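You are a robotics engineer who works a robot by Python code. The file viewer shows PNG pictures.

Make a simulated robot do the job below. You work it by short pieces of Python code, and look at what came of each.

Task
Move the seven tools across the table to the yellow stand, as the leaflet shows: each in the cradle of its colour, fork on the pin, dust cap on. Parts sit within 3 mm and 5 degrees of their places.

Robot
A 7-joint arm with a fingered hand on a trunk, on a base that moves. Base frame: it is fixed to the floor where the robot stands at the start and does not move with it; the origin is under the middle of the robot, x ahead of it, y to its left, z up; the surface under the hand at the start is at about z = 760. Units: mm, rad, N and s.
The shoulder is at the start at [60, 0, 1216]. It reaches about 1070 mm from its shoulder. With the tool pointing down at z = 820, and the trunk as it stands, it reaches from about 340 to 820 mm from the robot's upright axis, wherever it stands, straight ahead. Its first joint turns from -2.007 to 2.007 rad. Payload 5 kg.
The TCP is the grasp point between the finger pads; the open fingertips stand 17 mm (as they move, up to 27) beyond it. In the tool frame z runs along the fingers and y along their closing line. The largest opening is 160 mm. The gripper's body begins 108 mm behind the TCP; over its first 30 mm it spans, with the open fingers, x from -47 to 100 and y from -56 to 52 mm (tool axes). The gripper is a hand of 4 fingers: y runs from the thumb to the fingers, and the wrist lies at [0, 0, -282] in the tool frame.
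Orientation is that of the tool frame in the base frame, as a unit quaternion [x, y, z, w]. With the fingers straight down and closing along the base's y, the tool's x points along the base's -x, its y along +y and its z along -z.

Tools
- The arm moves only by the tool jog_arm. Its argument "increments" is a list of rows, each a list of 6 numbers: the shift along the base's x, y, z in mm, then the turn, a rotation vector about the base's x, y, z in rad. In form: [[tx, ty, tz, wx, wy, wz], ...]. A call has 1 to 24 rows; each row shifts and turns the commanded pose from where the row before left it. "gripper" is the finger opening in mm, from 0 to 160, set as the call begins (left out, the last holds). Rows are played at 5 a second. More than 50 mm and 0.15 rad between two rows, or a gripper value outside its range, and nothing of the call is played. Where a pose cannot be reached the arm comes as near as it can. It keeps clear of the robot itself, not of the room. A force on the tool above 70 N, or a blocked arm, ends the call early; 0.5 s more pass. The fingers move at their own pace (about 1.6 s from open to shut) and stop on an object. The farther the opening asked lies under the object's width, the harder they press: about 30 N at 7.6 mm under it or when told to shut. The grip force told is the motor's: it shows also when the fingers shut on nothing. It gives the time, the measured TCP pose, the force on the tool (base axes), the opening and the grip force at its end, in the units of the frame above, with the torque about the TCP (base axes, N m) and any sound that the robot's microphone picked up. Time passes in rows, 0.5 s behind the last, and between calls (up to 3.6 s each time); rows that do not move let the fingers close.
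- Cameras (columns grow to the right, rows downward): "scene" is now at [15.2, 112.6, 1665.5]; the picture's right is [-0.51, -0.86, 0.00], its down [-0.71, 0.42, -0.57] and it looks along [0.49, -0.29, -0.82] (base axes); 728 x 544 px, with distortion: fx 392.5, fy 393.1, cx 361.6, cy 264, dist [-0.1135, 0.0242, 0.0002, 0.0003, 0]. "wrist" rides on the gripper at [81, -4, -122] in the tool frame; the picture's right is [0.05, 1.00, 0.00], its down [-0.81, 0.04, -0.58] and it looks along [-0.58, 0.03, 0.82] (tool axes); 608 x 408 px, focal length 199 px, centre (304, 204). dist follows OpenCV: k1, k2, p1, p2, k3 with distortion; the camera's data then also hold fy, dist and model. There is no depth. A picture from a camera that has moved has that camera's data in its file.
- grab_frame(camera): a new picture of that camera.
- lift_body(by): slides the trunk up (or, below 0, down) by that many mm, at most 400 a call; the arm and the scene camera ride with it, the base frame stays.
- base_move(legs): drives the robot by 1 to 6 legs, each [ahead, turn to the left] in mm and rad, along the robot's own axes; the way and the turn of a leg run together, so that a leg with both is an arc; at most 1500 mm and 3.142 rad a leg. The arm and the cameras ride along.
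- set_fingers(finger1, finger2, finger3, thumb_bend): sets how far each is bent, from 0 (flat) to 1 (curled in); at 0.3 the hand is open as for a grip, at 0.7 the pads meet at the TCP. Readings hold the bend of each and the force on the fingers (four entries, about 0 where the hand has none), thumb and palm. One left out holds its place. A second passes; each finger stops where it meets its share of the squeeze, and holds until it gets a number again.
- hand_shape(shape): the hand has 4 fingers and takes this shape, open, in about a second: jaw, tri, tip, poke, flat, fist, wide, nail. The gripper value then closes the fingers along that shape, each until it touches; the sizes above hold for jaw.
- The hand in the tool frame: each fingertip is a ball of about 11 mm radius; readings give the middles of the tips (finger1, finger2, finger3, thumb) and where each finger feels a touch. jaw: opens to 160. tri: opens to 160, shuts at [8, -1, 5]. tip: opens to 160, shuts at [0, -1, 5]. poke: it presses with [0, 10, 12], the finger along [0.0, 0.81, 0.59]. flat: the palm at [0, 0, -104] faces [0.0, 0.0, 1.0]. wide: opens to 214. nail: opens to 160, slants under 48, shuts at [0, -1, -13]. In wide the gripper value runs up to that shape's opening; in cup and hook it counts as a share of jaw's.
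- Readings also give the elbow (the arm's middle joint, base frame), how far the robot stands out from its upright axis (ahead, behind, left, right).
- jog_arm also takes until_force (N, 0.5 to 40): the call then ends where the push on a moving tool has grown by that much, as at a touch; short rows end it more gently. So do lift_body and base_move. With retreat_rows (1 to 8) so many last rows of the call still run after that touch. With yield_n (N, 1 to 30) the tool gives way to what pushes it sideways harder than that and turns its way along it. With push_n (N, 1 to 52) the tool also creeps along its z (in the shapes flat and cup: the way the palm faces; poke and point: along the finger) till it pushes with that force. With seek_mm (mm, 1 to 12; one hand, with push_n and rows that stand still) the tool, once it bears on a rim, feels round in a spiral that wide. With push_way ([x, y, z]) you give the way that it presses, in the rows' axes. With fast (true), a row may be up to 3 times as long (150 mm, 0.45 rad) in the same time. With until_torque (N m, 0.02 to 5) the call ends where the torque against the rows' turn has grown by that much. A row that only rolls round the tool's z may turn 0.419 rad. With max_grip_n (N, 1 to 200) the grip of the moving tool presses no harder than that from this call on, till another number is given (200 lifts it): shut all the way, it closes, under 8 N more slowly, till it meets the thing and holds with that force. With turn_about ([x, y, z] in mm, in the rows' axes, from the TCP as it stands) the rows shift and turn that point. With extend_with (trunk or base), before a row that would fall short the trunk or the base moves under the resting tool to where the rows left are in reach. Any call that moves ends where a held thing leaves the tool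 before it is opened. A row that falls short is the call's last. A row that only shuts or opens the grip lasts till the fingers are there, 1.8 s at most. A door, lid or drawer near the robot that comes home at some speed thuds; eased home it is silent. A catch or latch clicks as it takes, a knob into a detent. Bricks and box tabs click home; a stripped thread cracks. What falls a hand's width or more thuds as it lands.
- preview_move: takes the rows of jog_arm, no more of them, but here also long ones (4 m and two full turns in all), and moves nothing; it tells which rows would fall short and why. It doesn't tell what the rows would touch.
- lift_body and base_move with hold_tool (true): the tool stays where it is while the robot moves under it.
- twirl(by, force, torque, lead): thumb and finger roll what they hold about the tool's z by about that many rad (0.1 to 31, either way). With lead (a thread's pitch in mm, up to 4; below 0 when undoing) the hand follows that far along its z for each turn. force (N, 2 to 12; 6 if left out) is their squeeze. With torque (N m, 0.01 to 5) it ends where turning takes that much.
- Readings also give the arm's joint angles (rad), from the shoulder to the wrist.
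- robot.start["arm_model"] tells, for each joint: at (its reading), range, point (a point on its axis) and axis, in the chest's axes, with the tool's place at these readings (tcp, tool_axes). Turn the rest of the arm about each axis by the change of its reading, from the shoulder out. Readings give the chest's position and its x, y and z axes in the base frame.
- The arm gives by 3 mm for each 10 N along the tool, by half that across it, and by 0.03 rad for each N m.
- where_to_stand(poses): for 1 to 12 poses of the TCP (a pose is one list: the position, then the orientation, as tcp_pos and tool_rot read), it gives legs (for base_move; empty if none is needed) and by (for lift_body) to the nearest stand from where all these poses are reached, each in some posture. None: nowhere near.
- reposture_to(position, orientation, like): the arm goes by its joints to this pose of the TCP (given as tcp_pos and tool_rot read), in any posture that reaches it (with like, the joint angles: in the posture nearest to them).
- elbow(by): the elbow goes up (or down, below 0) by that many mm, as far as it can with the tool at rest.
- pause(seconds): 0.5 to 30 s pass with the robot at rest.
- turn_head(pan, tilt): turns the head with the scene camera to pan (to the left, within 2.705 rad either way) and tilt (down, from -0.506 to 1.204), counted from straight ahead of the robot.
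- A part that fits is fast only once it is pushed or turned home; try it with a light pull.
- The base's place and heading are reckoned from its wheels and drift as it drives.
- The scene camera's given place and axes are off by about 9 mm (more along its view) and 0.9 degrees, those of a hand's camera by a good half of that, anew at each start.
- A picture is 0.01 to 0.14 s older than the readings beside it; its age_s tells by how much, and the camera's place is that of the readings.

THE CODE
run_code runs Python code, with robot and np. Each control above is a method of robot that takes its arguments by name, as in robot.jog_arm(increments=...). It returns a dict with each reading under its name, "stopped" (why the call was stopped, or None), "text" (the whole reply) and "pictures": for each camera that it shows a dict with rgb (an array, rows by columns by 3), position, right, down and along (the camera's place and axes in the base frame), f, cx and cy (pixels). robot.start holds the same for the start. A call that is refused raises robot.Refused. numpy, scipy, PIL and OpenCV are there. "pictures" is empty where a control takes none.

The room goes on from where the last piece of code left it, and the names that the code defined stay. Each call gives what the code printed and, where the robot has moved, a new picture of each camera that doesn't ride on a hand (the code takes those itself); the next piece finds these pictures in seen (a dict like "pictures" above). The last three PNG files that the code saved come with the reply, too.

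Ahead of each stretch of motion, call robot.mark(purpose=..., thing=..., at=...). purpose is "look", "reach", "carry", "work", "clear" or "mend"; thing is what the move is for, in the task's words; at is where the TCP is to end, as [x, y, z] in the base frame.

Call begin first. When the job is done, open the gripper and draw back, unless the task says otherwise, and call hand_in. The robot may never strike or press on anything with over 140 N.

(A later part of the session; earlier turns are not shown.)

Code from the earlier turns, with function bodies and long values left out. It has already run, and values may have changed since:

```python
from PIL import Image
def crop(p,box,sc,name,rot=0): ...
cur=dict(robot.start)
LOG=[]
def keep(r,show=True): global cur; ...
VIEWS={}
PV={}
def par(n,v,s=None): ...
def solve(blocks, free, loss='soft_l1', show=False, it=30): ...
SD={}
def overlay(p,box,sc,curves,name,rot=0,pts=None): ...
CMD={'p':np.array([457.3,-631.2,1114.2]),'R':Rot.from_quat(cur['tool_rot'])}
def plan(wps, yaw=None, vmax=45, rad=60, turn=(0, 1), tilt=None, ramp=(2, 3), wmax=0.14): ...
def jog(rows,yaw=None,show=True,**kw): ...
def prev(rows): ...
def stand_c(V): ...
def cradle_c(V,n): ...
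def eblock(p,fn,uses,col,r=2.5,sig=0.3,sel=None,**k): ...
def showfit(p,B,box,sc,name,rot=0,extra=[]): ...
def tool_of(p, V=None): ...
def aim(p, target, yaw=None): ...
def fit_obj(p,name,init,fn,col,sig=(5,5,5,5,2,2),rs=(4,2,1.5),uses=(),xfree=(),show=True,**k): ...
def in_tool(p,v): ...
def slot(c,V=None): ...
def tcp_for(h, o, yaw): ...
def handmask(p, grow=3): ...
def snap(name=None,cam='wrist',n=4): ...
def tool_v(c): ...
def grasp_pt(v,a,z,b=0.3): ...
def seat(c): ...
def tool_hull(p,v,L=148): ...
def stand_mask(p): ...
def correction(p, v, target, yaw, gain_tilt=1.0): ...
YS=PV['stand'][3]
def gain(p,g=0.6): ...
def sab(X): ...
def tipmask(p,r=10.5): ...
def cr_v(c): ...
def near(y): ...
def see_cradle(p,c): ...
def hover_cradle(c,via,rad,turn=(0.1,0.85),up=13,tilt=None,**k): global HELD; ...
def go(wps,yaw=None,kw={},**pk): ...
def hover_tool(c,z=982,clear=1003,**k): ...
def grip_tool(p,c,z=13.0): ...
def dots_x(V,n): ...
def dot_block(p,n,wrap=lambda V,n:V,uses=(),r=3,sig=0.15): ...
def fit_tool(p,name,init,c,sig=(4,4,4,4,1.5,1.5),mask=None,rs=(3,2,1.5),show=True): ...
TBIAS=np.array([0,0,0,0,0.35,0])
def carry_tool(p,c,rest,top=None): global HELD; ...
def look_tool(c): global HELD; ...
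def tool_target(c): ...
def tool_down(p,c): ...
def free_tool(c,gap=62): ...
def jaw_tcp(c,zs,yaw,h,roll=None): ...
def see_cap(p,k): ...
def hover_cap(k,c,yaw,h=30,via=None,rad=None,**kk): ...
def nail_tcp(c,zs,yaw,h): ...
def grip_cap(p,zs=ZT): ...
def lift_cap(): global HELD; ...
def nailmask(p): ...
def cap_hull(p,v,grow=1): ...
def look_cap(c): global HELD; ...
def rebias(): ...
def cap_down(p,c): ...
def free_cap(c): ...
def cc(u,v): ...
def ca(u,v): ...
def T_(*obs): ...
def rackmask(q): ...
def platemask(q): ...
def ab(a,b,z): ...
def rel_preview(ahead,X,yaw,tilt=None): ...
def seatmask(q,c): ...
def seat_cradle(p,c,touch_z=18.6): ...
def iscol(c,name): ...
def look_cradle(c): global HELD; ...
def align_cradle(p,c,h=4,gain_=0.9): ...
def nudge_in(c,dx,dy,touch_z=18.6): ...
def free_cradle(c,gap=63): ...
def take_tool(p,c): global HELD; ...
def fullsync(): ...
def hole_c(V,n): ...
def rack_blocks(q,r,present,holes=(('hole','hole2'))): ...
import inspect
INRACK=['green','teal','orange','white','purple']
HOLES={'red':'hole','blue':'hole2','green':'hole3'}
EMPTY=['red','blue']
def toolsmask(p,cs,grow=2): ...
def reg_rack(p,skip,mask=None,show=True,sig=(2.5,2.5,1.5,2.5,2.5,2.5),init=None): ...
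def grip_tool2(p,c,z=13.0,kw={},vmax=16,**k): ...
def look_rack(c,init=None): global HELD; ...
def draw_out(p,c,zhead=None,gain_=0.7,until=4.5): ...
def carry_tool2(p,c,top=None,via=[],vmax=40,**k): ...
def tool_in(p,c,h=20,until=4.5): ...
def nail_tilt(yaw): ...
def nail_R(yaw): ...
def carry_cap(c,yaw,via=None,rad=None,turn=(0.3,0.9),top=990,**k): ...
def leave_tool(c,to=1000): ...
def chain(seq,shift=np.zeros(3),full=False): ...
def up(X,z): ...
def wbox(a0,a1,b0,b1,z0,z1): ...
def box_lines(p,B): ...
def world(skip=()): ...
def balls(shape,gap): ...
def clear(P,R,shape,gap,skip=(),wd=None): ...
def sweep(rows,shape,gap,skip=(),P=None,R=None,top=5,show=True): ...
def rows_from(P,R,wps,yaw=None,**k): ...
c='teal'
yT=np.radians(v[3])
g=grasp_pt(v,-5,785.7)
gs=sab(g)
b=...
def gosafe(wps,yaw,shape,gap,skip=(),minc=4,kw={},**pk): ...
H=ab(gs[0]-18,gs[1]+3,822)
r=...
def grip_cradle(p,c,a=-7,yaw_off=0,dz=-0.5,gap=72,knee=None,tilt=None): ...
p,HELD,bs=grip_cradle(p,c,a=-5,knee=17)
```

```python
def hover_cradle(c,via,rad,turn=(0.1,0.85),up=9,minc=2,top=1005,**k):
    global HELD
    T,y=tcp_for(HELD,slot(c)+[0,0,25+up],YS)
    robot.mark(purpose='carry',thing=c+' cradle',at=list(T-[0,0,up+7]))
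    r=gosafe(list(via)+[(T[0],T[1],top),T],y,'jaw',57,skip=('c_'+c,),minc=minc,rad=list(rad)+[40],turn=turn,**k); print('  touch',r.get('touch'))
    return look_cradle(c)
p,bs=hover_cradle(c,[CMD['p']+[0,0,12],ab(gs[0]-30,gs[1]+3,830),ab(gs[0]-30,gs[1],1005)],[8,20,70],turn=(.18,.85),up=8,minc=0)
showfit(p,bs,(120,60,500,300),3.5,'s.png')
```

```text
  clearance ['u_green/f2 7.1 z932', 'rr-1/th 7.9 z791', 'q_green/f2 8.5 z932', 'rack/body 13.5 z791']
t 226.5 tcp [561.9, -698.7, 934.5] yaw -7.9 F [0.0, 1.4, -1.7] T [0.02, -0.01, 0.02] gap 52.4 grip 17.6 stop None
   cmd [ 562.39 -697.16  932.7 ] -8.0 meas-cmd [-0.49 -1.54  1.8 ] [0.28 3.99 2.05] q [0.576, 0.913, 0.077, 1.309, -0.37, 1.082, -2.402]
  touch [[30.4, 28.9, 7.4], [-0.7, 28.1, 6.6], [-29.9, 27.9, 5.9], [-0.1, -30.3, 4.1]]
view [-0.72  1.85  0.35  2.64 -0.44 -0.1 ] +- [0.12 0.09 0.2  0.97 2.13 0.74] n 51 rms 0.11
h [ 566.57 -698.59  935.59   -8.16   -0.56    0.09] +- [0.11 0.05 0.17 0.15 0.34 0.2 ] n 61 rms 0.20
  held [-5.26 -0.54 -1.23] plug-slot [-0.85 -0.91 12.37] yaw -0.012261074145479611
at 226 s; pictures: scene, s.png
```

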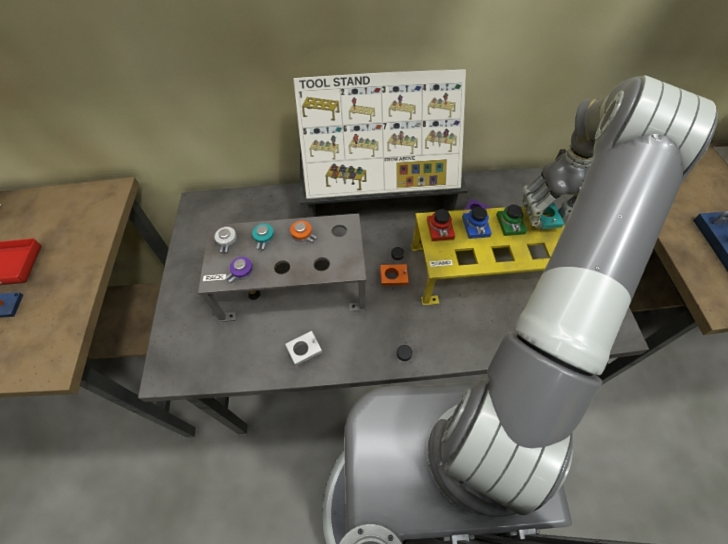

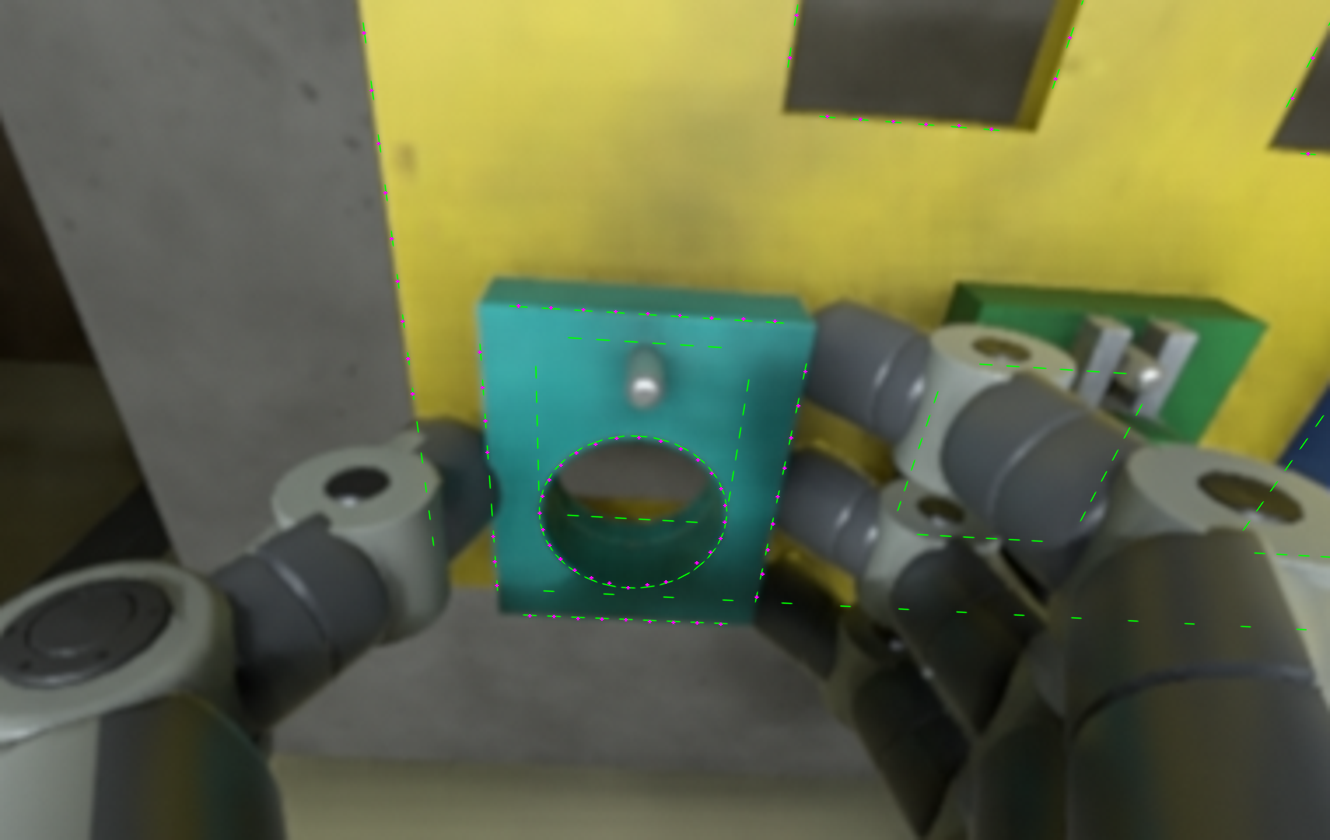

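```python
p,bs=seat_cradle(p,c)
```

```text
down [564.2, -697.5, 919.1] [-0.5, -0.3, -0.5] [0.04, 0.0, -0.01] None
view [-0.58  0.85  0.61  1.15 -0.6   0.07] +- [0.1  0.08 0.19 1.03 2.11 0.81] n 41 rms 0.13
h [ 567.38 -697.23  920.39   -8.17   -0.66   -0.03] +- [0.11 0.05 0.17 0.15 0.34 0.21] n 58 rms 0.18
  held [-5.33 -0.58 -1.16] plug-slot [ 0.01  0.41 -2.82] yaw -0.022843754956605622
  height 19.173662569884527
at 228 s; pictures: scene, s.png
```

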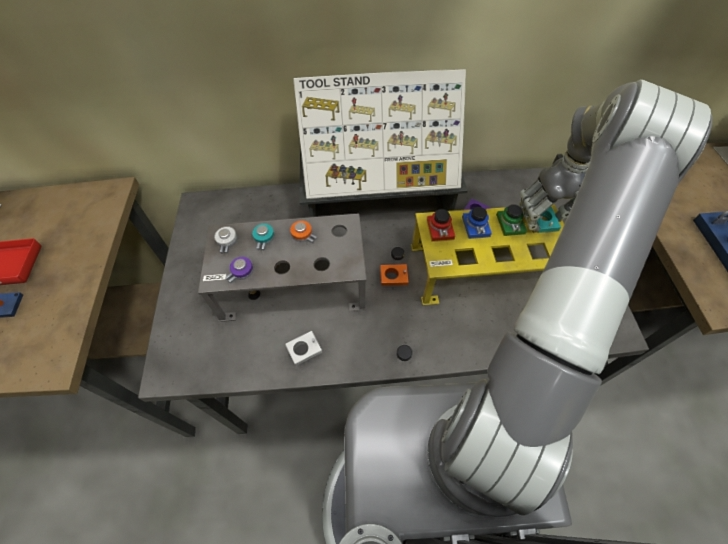

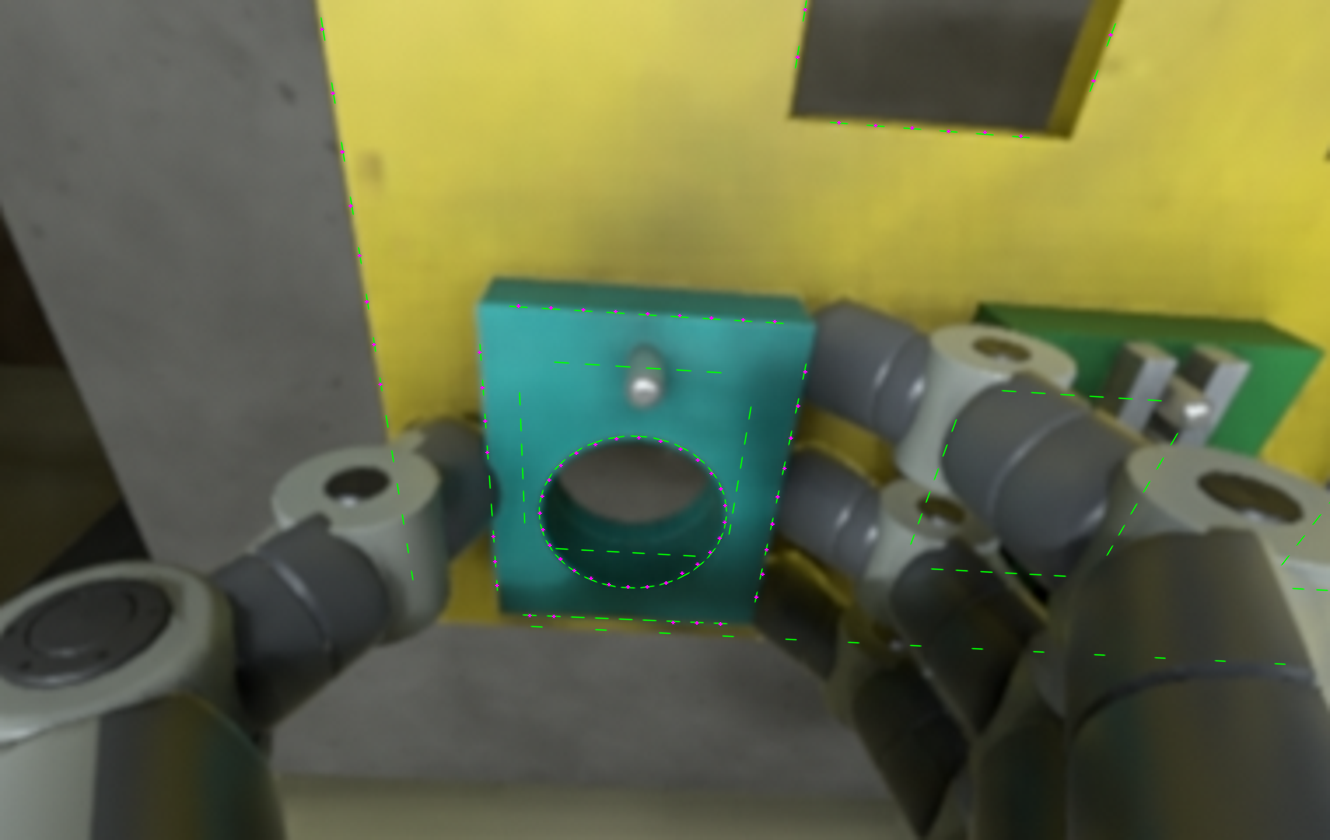

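```python
p,bs=free_cradle(c); showfit(p,bs,(120,60,500,300),3,'s.png')
def hover_tool(c,z=982,clear=1003,**k):
    g=grasp_pt(tool_v(c),0,z,b=-2)
    robot.mark(purpose='reach',thing=c+' tool',at=[g[0],g[1],938])
    r=gosafe([(CMD['p'][0],CMD['p'][1],clear+8),(g[0],g[1],clear+8),g],near(np.radians(tool_v(c)[3])),'jaw',64,minc=1,rad=[40,25],turn=(0.17,0.92),**k)
    p=snap(); bs=reg_rack(p,c); bs+=fit_tool(p,'h',tool_v(c),c,sig=(4,4,1,3,.05,.05),mask=tipmask(p),rs=(4,2,1.5)); print('  vs map',PV['h'][:4]-tool_v(c)[:4])
    return p,bs
p,bs=hover_tool(c); showfit(p,bs,(100,0,560,280),3,'w.png')
```

```text
t 229.6 tcp [562.2, -696.6, 920.1] yaw -7.9 F [-0.3, -2.7, 0.0] T [0.05, 0.02, 0.01] gap 62.1 grip 0.0 stop None
   cmd [ 562.7  -696.27  919.14] -8.0 meas-cmd [-0.5  -0.33  0.96] [-1.71  4.13  1.84] q [0.574, 0.935, 0.079, 1.309, -0.365, 1.054, -2.389]
view [-0.42  1.19 -1.17  0.35 -0.17  1.18] +- [0.1  0.08 0.19 1.03 2.12 0.82] n 41 rms 0.12
k_teal [ 567.34 -697.54  917.64   -7.82   -0.06    0.05] +- [0.1  0.05 0.16 0.14 0.23 0.18] n 58 rms 0.27
  seated [-0.04  0.36 16.42] 0.32630297449788603
  clearance ['u_green/f2 1.0 z926', 'q_green/f2 4.0 z926', 'k_teal/f1 5.0 z926', 'stand/f1 9.5 z926']
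Traceback (most recent call last):
  File "code107", line 8, in <module>
    p,bs=hover_tool(c); showfit(p,bs,(100,0,560,280),3,'w.png')
         ~~~~~~~~~~^^^
  File "code107", line 5, in hover_tool
    r=gosafe([(CMD['p'][0],CMD['p'][1],clear+8),(g[0],g[1],clear+8),g],near(np.radians(tool_v(c)[3])),'jaw',64,minc=1,rad=[40,25],turn=(0.17,0.92),**k)
  File "code103", line 3, in gosafe
    assert d>=minc, 'too tight'
           ^^^^^^^
AssertionError: too tight
at 230 s; pictures: scene, s.png
```

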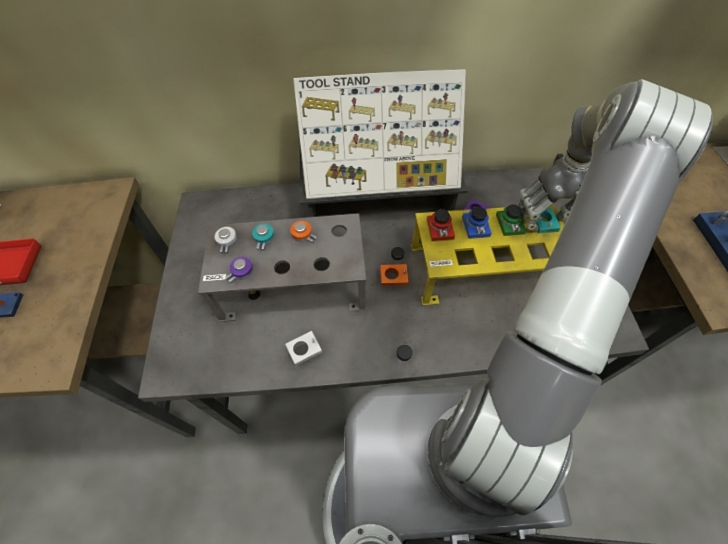

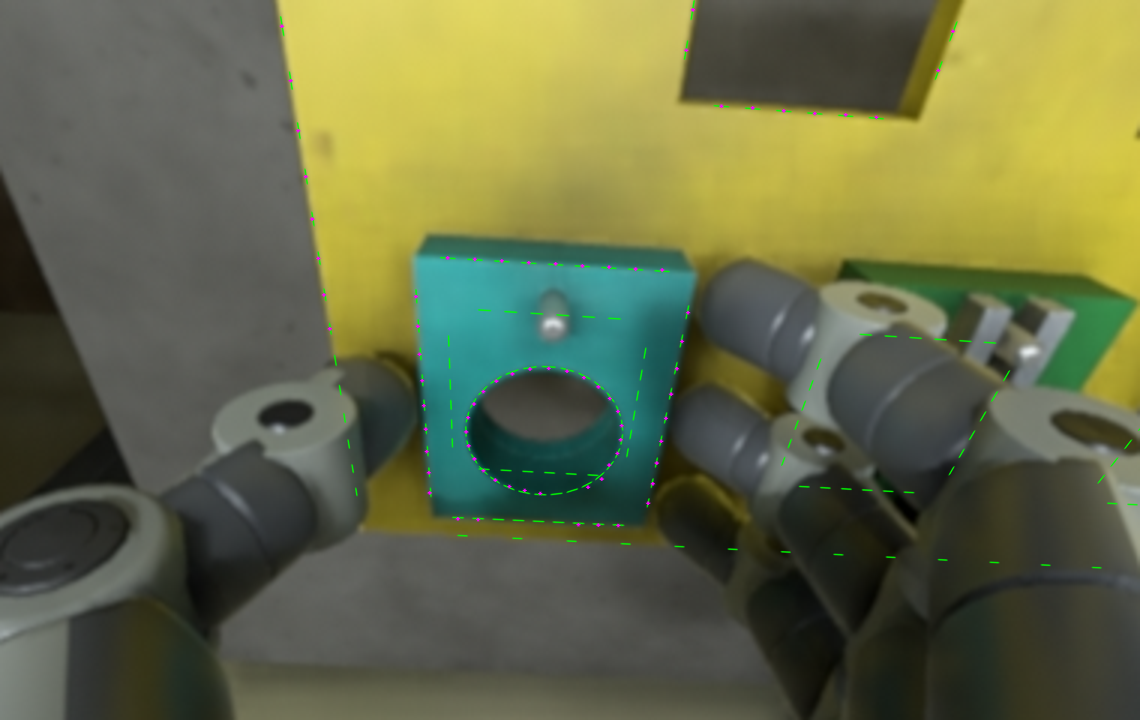

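```python
print(cur['text']); print(LOG[-2]['touch'],LOG[-2]['finger forces'])
ps=snap(cam='scene',n=8); crop(ps,(470,160,600,270),9,'t.png')
v=PV['u_green']; fit_tool(p,'u2',v,'green',sig=(2,2,.3,3,.1,.1),mask=handmask(p,1),rs=(2.5,2,1.5)); print(PV['u2']-v)
t,R=tool_of(p); print(sab(t)-sab(slot('teal')))
```

```text
t: 229.6
tcp_pos: [562.2, -696.6, 920.1]
tool_rot: [0.069, 0.998, -0.001, -0.002]
force: [-0.3, -2.7, 0.0]
ft_torque: [0.05, 0.02, 0.01]
finger_gap: 62.1
grip_force: 0.0
shape: jaw
bend: [0.54, 0.55, 0.54, 0.55]
finger forces: [0.0, 2.6, 0.0, 0.1, 0.0, 0.1]
fingertips: [[30.2, 41.9, 6.7], [0.4, 40.5, 6.1], [-30.4, 41.8, 5.8], [-1.0, -43.9, 4.5]]
touch: [-, [-2.2, 69.2, -15.4], -, -]
joint angles: [0.574, 0.935, 0.079, 1.309, -0.365, 1.054, -2.389]
elbow: [306.2, -488.4, 1415.0]
joints allow a turn about the tool's z of: [6.283, -0.873]
trunk travel left (down, up): [-826.0, 164.0]
robot x, y, heading: [6.0, -242.6, -0.2]
stands out: [703.0, 302.0, 345.0, 427.0]
chest position: [5.3, -244.5, 1217.8]
chest axes: [[0.9807, -0.1955, -0.0001], [0.1955, 0.9807, 0.0003], [0.0, -0.0003, 1.0]]
head pan, tilt: [-0.028, 1.0]
[[30.3, 30.5, 8.1], [-0.4, 27.7, 5.8], [-29.8, 27.9, 5.6], [0.3, -30.3, 4.1]] [6.6, 5.7, 5.6, 0.0, 17.5, 0.1]
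u2 [ 579.39 -604.07  925.5    -7.9     0.07    0.07] +- [0.21 0.6  0.29 0.84 0.1  0.1 ] n 15 rms 0.20 dots []
[-0.2   0.39  0.1  -0.33  0.02  0.  ]
[-5.62  0.56 18.85]
at 230 s; pictures: t.png
```

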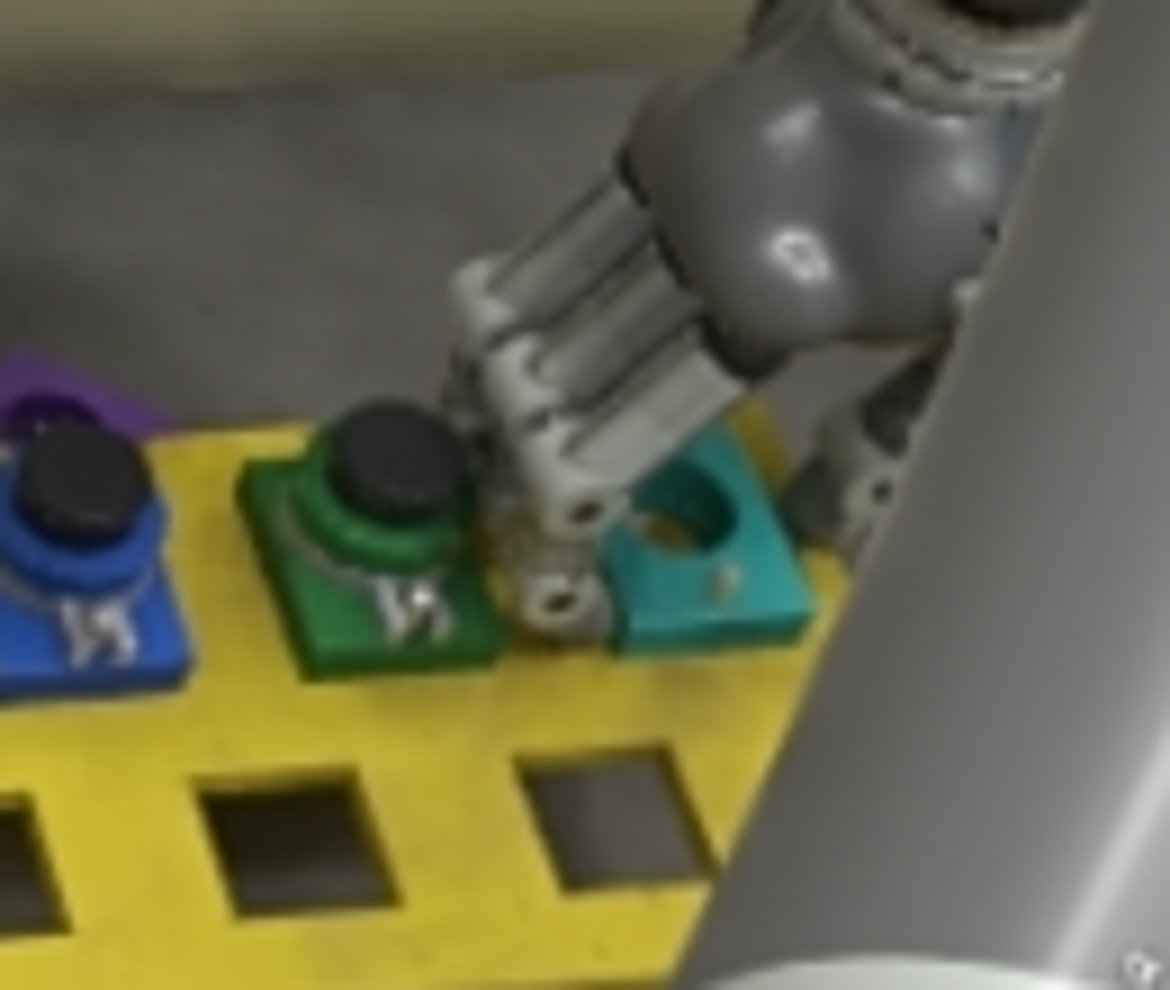

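```python
src=inspect.getsource(balls).replace("sg*(yy*.8+19.5),-17),14)","sg*(yy*.8+22.5),-17),14)"); exec(src)
def hover_tool(c,z=982,clear=1003,side=0.0,minc=1,**k):
    g=grasp_pt(tool_v(c),0,z,b=-2); y=CMD['R'].as_matrix()[:,1]*side
    robot.mark(purpose='reach',thing=c+' tool',at=[g[0],g[1],938])
    first=[[y[0],y[1],0.8,0,0,0]] if side else []; P0=CMD['p']+(np.array(first[0][:3]) if side else 0)
    yaw=near(np.radians(tool_v(c)[3]))
    for vm in range(44,70,2):
        rows=rows_from(P0,CMD['R'],[(P0[0],P0[1],clear+8),(g[0],g[1],clear+8),g],yaw,y0=CMD['yaw'],vmax=vm,rad=[40,25],turn=(0.17,0.92),ramp=(3,3))
        if len(rows)+len(first)<=24: break
    rows=np.vstack(first+[rows]); d=sweep(rows[len(first):],'jaw',62,P=P0); assert d>=minc
    t=prev(rows); assert 'every row' in t,t
    r=jog(rows,**({'fast':True} if np.linalg.norm(rows[:,:3],axis=1).max()>49.9 else {}),**k); assert not r['stopped']
    p=snap(); bs=reg_rack(p,c); bs+=fit_tool(p,'h',tool_v(c),c,sig=(4,4,1,3,.05,.05),mask=tipmask(p),rs=(4,2,1.5)); print('  vs map',PV['h'][:4]-tool_v(c)[:4])
    return p,bs
p,bs=hover_tool(c,side=-2.0,minc=0); showfit(p,bs,(100,0,560,280),3,'w.png')
```

```text
clearance ['u_green/f2 2.8 z930', 'k_teal/f1 3.9 z930', 'q_green/f2 5.2 z930', 'stand/f1 13.3 z930', 'k_green/f3 13.4 z930']
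t 234.9 tcp [668.8, 19.0, 981.7] yaw -17.6 F [0.1, 0.3, -0.4] T [-0.02, 0.02, 0.01] gap 62.4 grip 0.0 stop None
   cmd [669.47  20.23 982.  ] -17.7 meas-cmd [-0.67 -1.23 -0.3 ] [-0.93 -5.93  2.4 ] q [-0.541, 0.843, 0.133, 1.314, -0.436, 1.161, -1.08]
view [ 0.27 -1.41  1.12  2.89 -0.3  -1.31] +- [0.07 0.06 0.06 0.46 0.79 0.32] n 249 rms 0.36
h [670.51  21.92 924.99 -17.35  -0.     0.01] +- [0.16 0.06 0.31 0.11 0.05 0.05] n 77 rms 0.32 dots [6]
  vs map [ 0.43 -0.22  0.06  0.4 ]
at 235 s; pictures: scene, w.png
```

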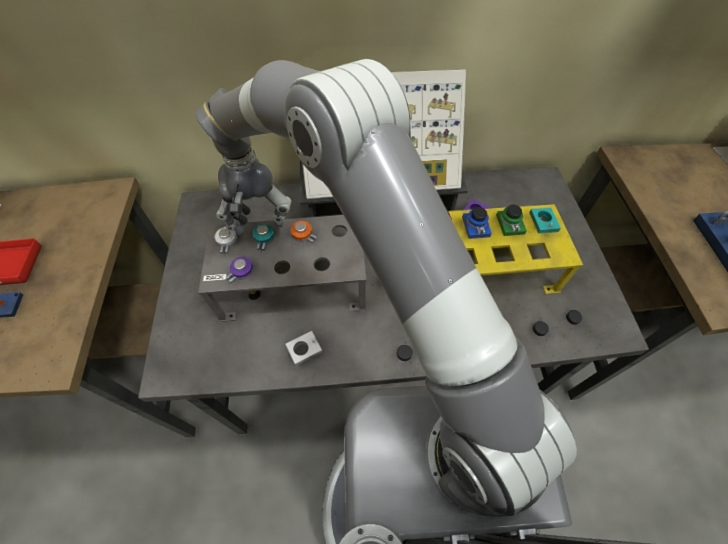

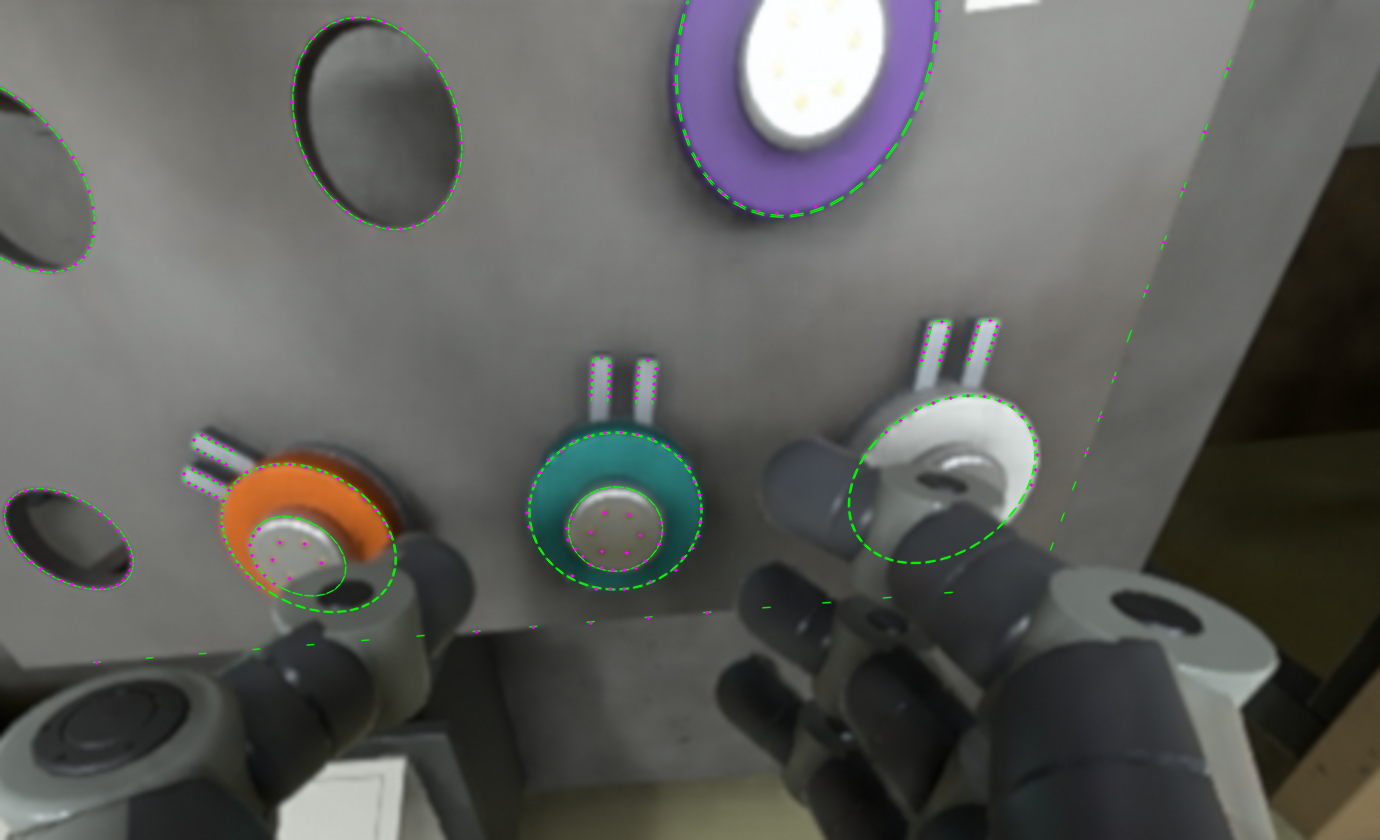

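```python
for c_,nm in(('teal','hole4'),('orange','hole5'),('white','hole6'),('purple','hole7')):
    par(nm,[*tool_v(c_)[:2],19.4],(1e-6,)*3); HOLES[c_]=nm
PV['hole4'][:2]=[670.3,22.1]
def first_lift(p,c,h=55):
    global HELD
    assert cur['touch'][1] and cur['touch'][3] and cur['finger forces'][4]>12 and 8.5<HELD[0][2]<15.5
    o,yw=seat(c); robot.mark(purpose='carry',thing=c+' tool',at=[o[0],o[1],938])
    v=PV['h']+TBIAS; dp,dw=correction(p,v,[*PV[HOLES[c]][:2],v[2]+6],v[3],0.7); print('  fix',dp,np.degrees(dw))
    r=jog([[*(dp*.4),*(dw*.4)],[*(dp*.6),*(dw*.6)]]+[[0,0,s*(h-6)/44,0,0,0] for s in (9,13,14,8)]); print('  touch',r.get('touch'),r['finger forces'])
    assert not r['stopped']
    return look_rack(c,init=PV['n_'+p['name']]*[1,1,1,0,0,0])
p,HELD,bs=grip_tool2(p,c); showfit(p,bs,(220,110,400,250),5,'g.png')
p,bs=first_lift(p,c)
```

```text
t 236.3 tcp [669.8, 19.3, 938.4] yaw -17.2 F [-0.9, -0.8, 0.4] T [-0.01, 0.0, 0.01] gap 62.4 grip 0.1 stop None
   cmd [669.46  19.54 937.73] -17.3 meas-cmd [ 0.34 -0.24  0.67] [0.   0.   1.71] q [-0.539, 0.906, 0.134, 1.319, -0.426, 1.082, -1.056]
t 237.6 tcp [669.8, 19.1, 939.5] yaw -17.2 F [0.9, 0.7, 0.5] T [0.07, -0.03, -0.01] gap 40.4 grip 29.6 stop None
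   cmd [669.46  19.54 937.73] -17.3 meas-cmd [ 0.34 -0.44  1.77] [ 1.98 -0.3   1.71] q [-0.536, 0.904, 0.136, 1.323, -0.424, 1.077, -1.056]
  touch [[22.7, 19.0, 3.7], [0.9, 31.3, 7.5], [-21.6, 16.2, 3.5], [0.9, -19.8, 3.0]] [5.0, 16.3, 1.9, 0.0, 23.2, 0.1] [-0.27, -0.62, -0.07]
view [ 0.54 -1.48  0.69  2.22 -1.53  1.19] +- [0.03 0.04 0.04 0.35 0.68 0.25] n 203 rms 0.33
h [670.69  23.84 926.33 -16.55  -1.37   0.5 ] +- [0.19 0.12 0.22 0.2  0.32 0.28] n 58 rms 0.39 dots [6]
  held [ 1.1   5.36 12.24] moved [0.18 1.92 1.37]
  fix [-0.46 -1.89  5.93] [ 0.72 -0.35  0.  ]
t 239.2 tcp [669.4, 17.6, 992.5] yaw -17.2 F [0.4, -0.1, -3.7] T [-0.04, 0.01, 0.0] gap 38.2 grip 21.4 stop None
   cmd [669.    17.64 992.65] -17.3 meas-cmd [ 0.4  -0.04 -0.15] [-3.22  0.64  1.7 ] q [-0.525, 0.82, 0.145, 1.325, -0.438, 1.169, -1.1]
  touch [[22.6, 19.3, 5.2], [1.2, 31.6, 6.9], [-22.0, 16.6, 5.1], [1.2, -20.0, 3.7]] [3.9, 13.0, 1.0, 0.0, 16.6, 0.0]
view [-0.47 -1.02  0.47  2.86 -0.05 -0.24] +- [0.06 0.06 0.05 0.45 0.8  0.26] n 278 rms 0.31
h [669.68  22.48 980.02 -16.75  -0.74   2.93] +- [0.19 0.1  0.22 0.17 0.28 0.24] n 61 rms 0.35 dots [6]
  held [ 1.57  5.18 13.55] axis - hole [(0, array([-0.6,  0.4])), (100, array([-5.7, -0.3])), (133.5, array([-7.4, -0.5]))]
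at 239 s; pictures: scene, g.png, w.png
```

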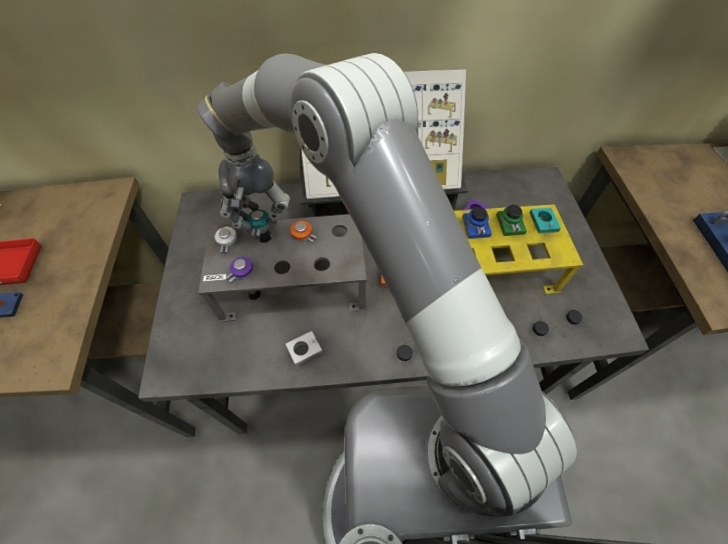

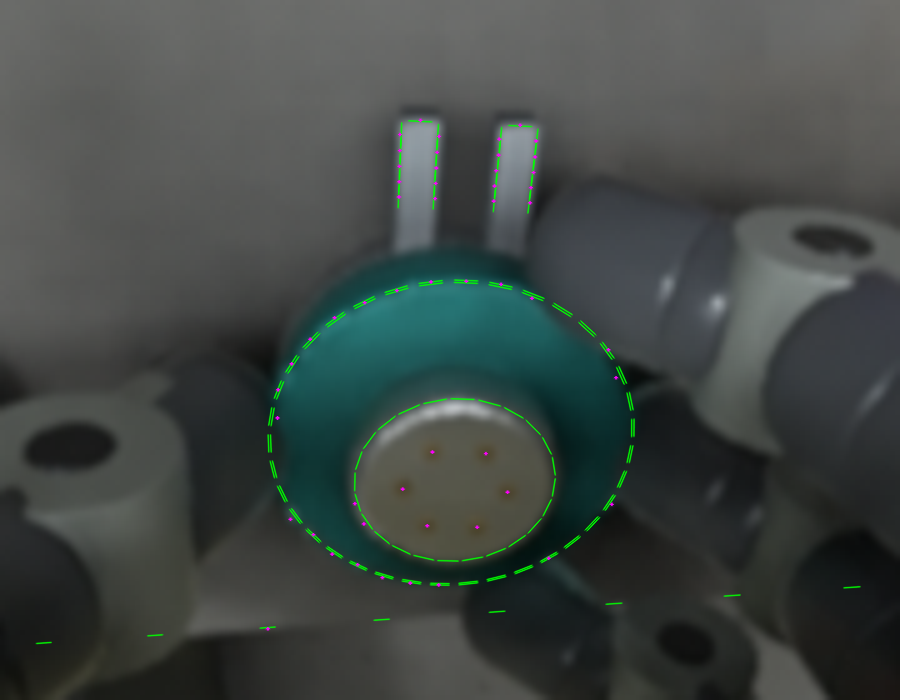

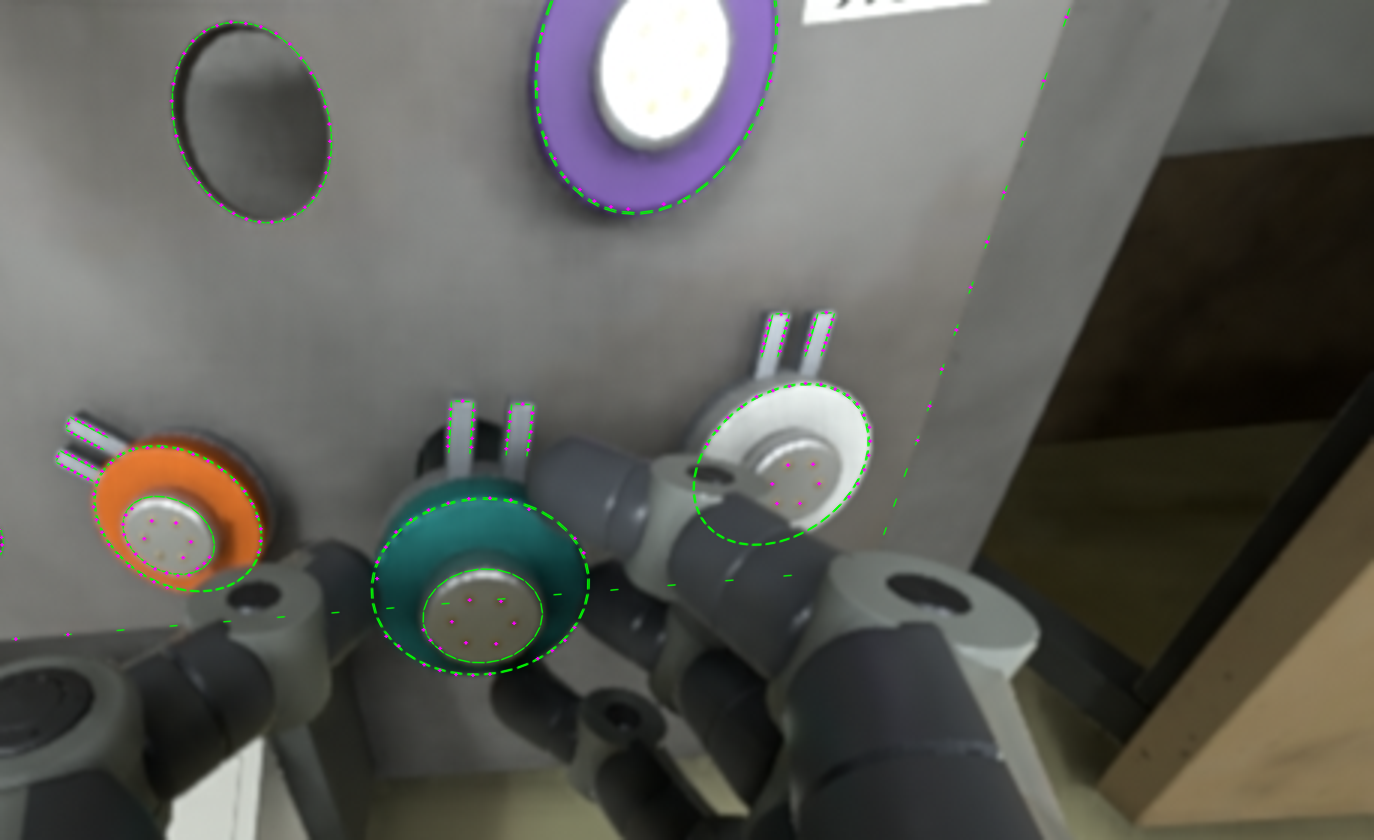

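```python
ks=[k for k in VIEWS if k.startswith('W')][-3:]; print(ks)
p=snap(n=12); bs=reg_rack(p,c,mask=tool_hull(p,PV['h'],133),init=PV['n_'+ks[-1]]*[1,1,1,0,0,0])
v0=PV['h'].copy()
for q,init in((VIEWS[ks[0]],tool_v(c)),(VIEWS[ks[1]],np.array([670.7,23.8,926.3,-16.5,-1,0])),(VIEWS[ks[2]],v0*[1,1,1,1,1,0]),(p,v0*[1,1,1,1,1,0]),(p,v0)):
    b_=fit_tool(q,'x',init,c,sig=(4,4,4,4,3,3),mask=tipmask(q,8)); print('   n',[len(f.uv) for f,u in b_],'rms',[round(float(np.sqrt(np.mean(f(PV)**2))*f.sig),2) for f,u in b_],'held',in_tool(q,PV['x'])[0])
    if q is VIEWS[ks[1]]: a=showfit(gain(q,.8),[],(265,120,355,240),8,None); A_=b_
q=VIEWS[ks[1]]
a=overlay(gain(q,.8),(265,120,355,240),8,[],None,0,np.concatenate([f.uv for f,u in A_])); b=overlay(gain(p,.8),(265,120,355,240),8,[],None,0,np.concatenate([f.uv for f,u in b_]))
im=Image.new('RGB',(a.width*2,a.height)); im.paste(a,(0,0)); im.paste(b,(a.width,0)); im.save('t.png')
```

```text
['W103_', 'W104_', 'W105_']
view [-0.5  -1.03  0.48  2.91 -0.29 -0.19] +- [0.07 0.06 0.05 0.45 0.8  0.26] n 277 rms 0.31
x [670.27  21.81 925.05 -17.61  -0.34   0.72] +- [0.2  0.13 0.33 0.22 0.4  0.35] n 76 rms 0.32 dots [6]
   n [17, 13, 22, 12, 6] rms [0.46, 0.41, 0.11, 0.36, 0.13] held [ 0.12  1.96 57.19]
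x [670.66  23.74 926.38 -16.71  -1.66   0.5 ] +- [0.19 0.13 0.23 0.21 0.34 0.28] n 57 rms 0.39 dots [6]
   n [10, 2, 22, 11, 6] rms [0.81, 0.51, 0.11, 0.33, 0.06] held [ 1.1   5.26 12.2 ]
x [669.66  22.47 980.04 -16.76  -0.77   2.98] +- [0.19 0.1  0.22 0.17 0.28 0.24] n 61 rms 0.35 dots [6]
   n [13, 3, 22, 11, 6] rms [0.54, 0.41, 0.16, 0.48, 0.08] held [ 1.59  5.17 13.53]
x [669.64  22.44 980.07 -16.81  -0.85   2.94] +- [0.19 0.1  0.23 0.17 0.28 0.24] n 57 rms 0.34 dots [6]
   n [13, 22, 10, 6] rms [0.55, 0.15, 0.47, 0.08] held [ 1.58  5.14 13.52]
x [669.59  22.42 980.11 -16.84  -0.9    2.98] +- [0.19 0.1  0.23 0.17 0.28 0.24] n 56 rms 0.25 dots [6]
   n [12, 22, 10, 6] rms [0.24, 0.15, 0.47, 0.07] held [ 1.61  5.12 13.48]
at 239 s; pictures: t.png
```

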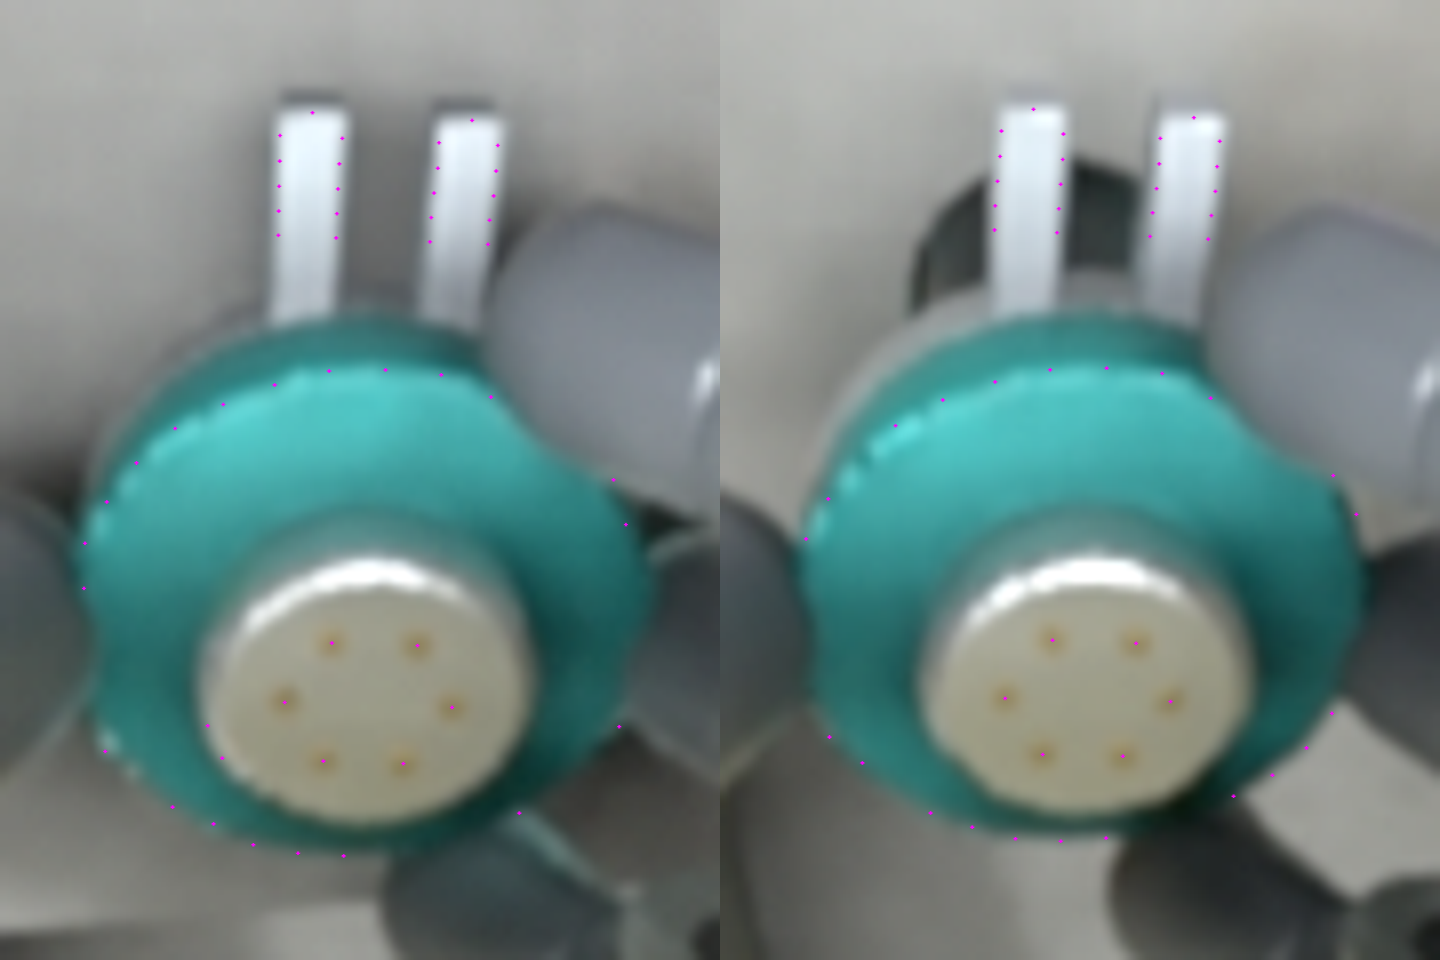

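```python
PV['h']=PV['x'].copy(); HELD=in_tool(p,PV['h'])
TBIAS=np.array([0,0,0,0,0.35,-0.5])
r=draw_out(p,c,zhead=105,gain_=0.9)
p,bs=look_rack(c,init=PV['n_'+p['name']]*[1,1,1,0,0,0])
```

```text
fix [ 0.64 -0.34  0.04] [ 0.5  -2.23 -0.  ]
t 243.1 tcp [669.7, 17.3, 1073.8] yaw -17.1 F [-0.1, 0.6, -4.2] T [0.0, 0.02, 0.04] gap 38.2 grip 21.6 stop None
   cmd [ 669.64   17.31 1072.45] -17.4 meas-cmd [ 0.06 -0.01  1.35] [2.33 0.99 5.51] q [-0.522, 0.705, 0.152, 1.314, -0.463, 1.274, -1.14]
  touch [[23.2, 19.3, 4.7], [1.2, 30.7, 7.6], [-22.3, 15.8, 4.8], [0.5, -20.0, 3.9]] [3.8, 12.8, 0.5, 0.1, 16.2, 0.1]
view [ 0.58 -0.88  0.55  0.94 -1.28  0.02] +- [0.17 0.12 0.08 0.67 1.13 0.29] n 333 rms 0.39
h [ 671.13   22.96 1059.54  -16.82   -0.01    1.34] +- [0.2  0.1  0.22 0.18 0.29 0.27] n 58 rms 0.32 dots [6]
  held [ 1.64  4.97 13.61] axis - hole [(0, array([0.8, 0.9])), (100, array([-0.6,  1.5])), (133.5, array([-1.1,  1.7]))]
at 243 s; pictures: scene, w.png
```

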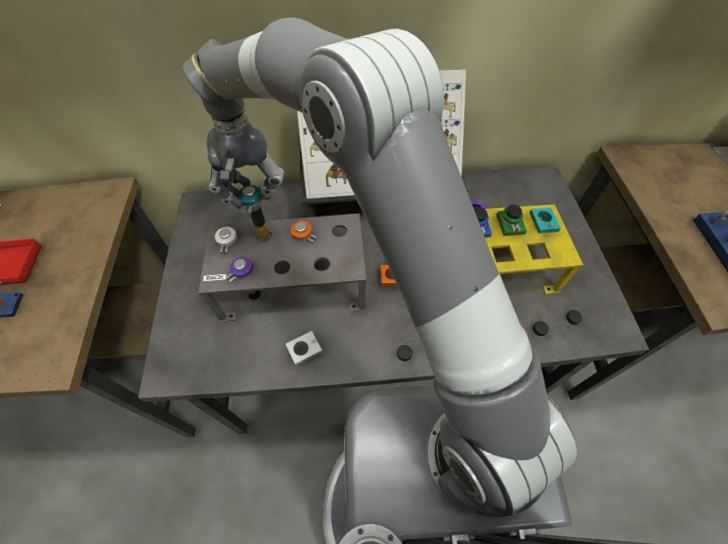

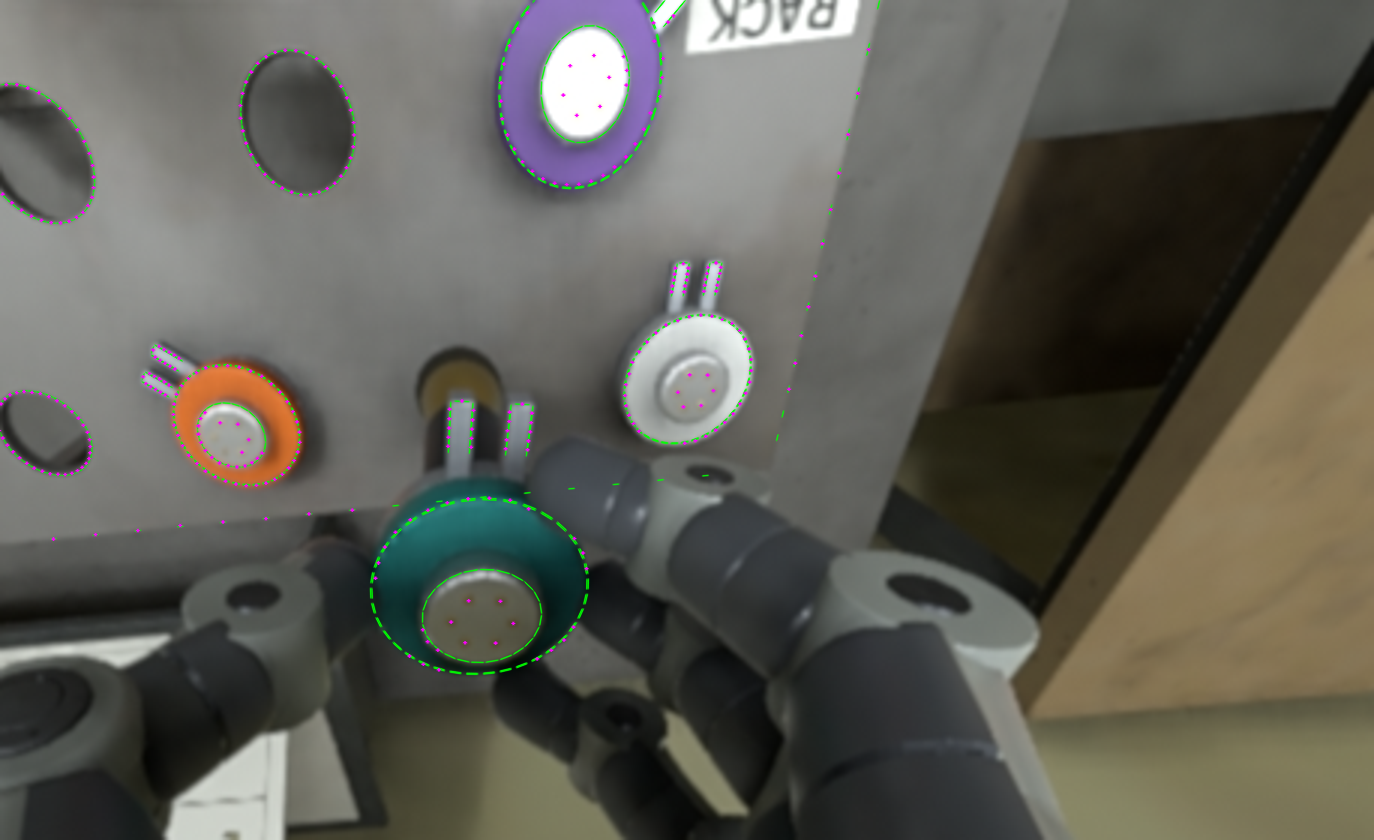

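```python
INRACK.remove('teal'); EMPTY.append('teal')
p,bs=carry_tool2(p,c,vmax=42)
```

```text
t 247.9 tcp [567.2, -704.4, 1085.5] yaw -8.5 F [0.3, -0.5, -3.6] T [-0.04, 0.01, 0.01] gap 38.5 grip 21.3 stop None
   cmd [ 566.56 -703.15 1083.89] -8.4 meas-cmd [ 0.64 -1.25  1.61] [-1.21  1.88 -2.99] q [0.56, 0.737, 0.012, 1.22, -0.342, 1.377, -2.581]
  touch [[23.0, 17.5, 4.3], [0.7, 31.4, 7.1], [-22.2, 15.2, 5.1], [0.8, -21.7, 3.8]] [3.2, 13.1, 0.6, 0.0, 15.9, 0.0]
view [-0.83  1.54  1.08 -1.07  0.21 -0.48] +- [0.34 0.19 0.29 0.91 1.79 0.53] n 107 rms 0.12
h [ 566.09 -699.09 1070.8    -7.91    0.81    0.7 ] +- [0.22 0.09 0.22 0.16 0.26 0.29] n 63 rms 0.41 dots [6]
  tip [-1.71  1.15 19.86] top [ -1.25  -1.56 153.33] yaw -0.0875230856818936
at 248 s; pictures: scene, t.png
```

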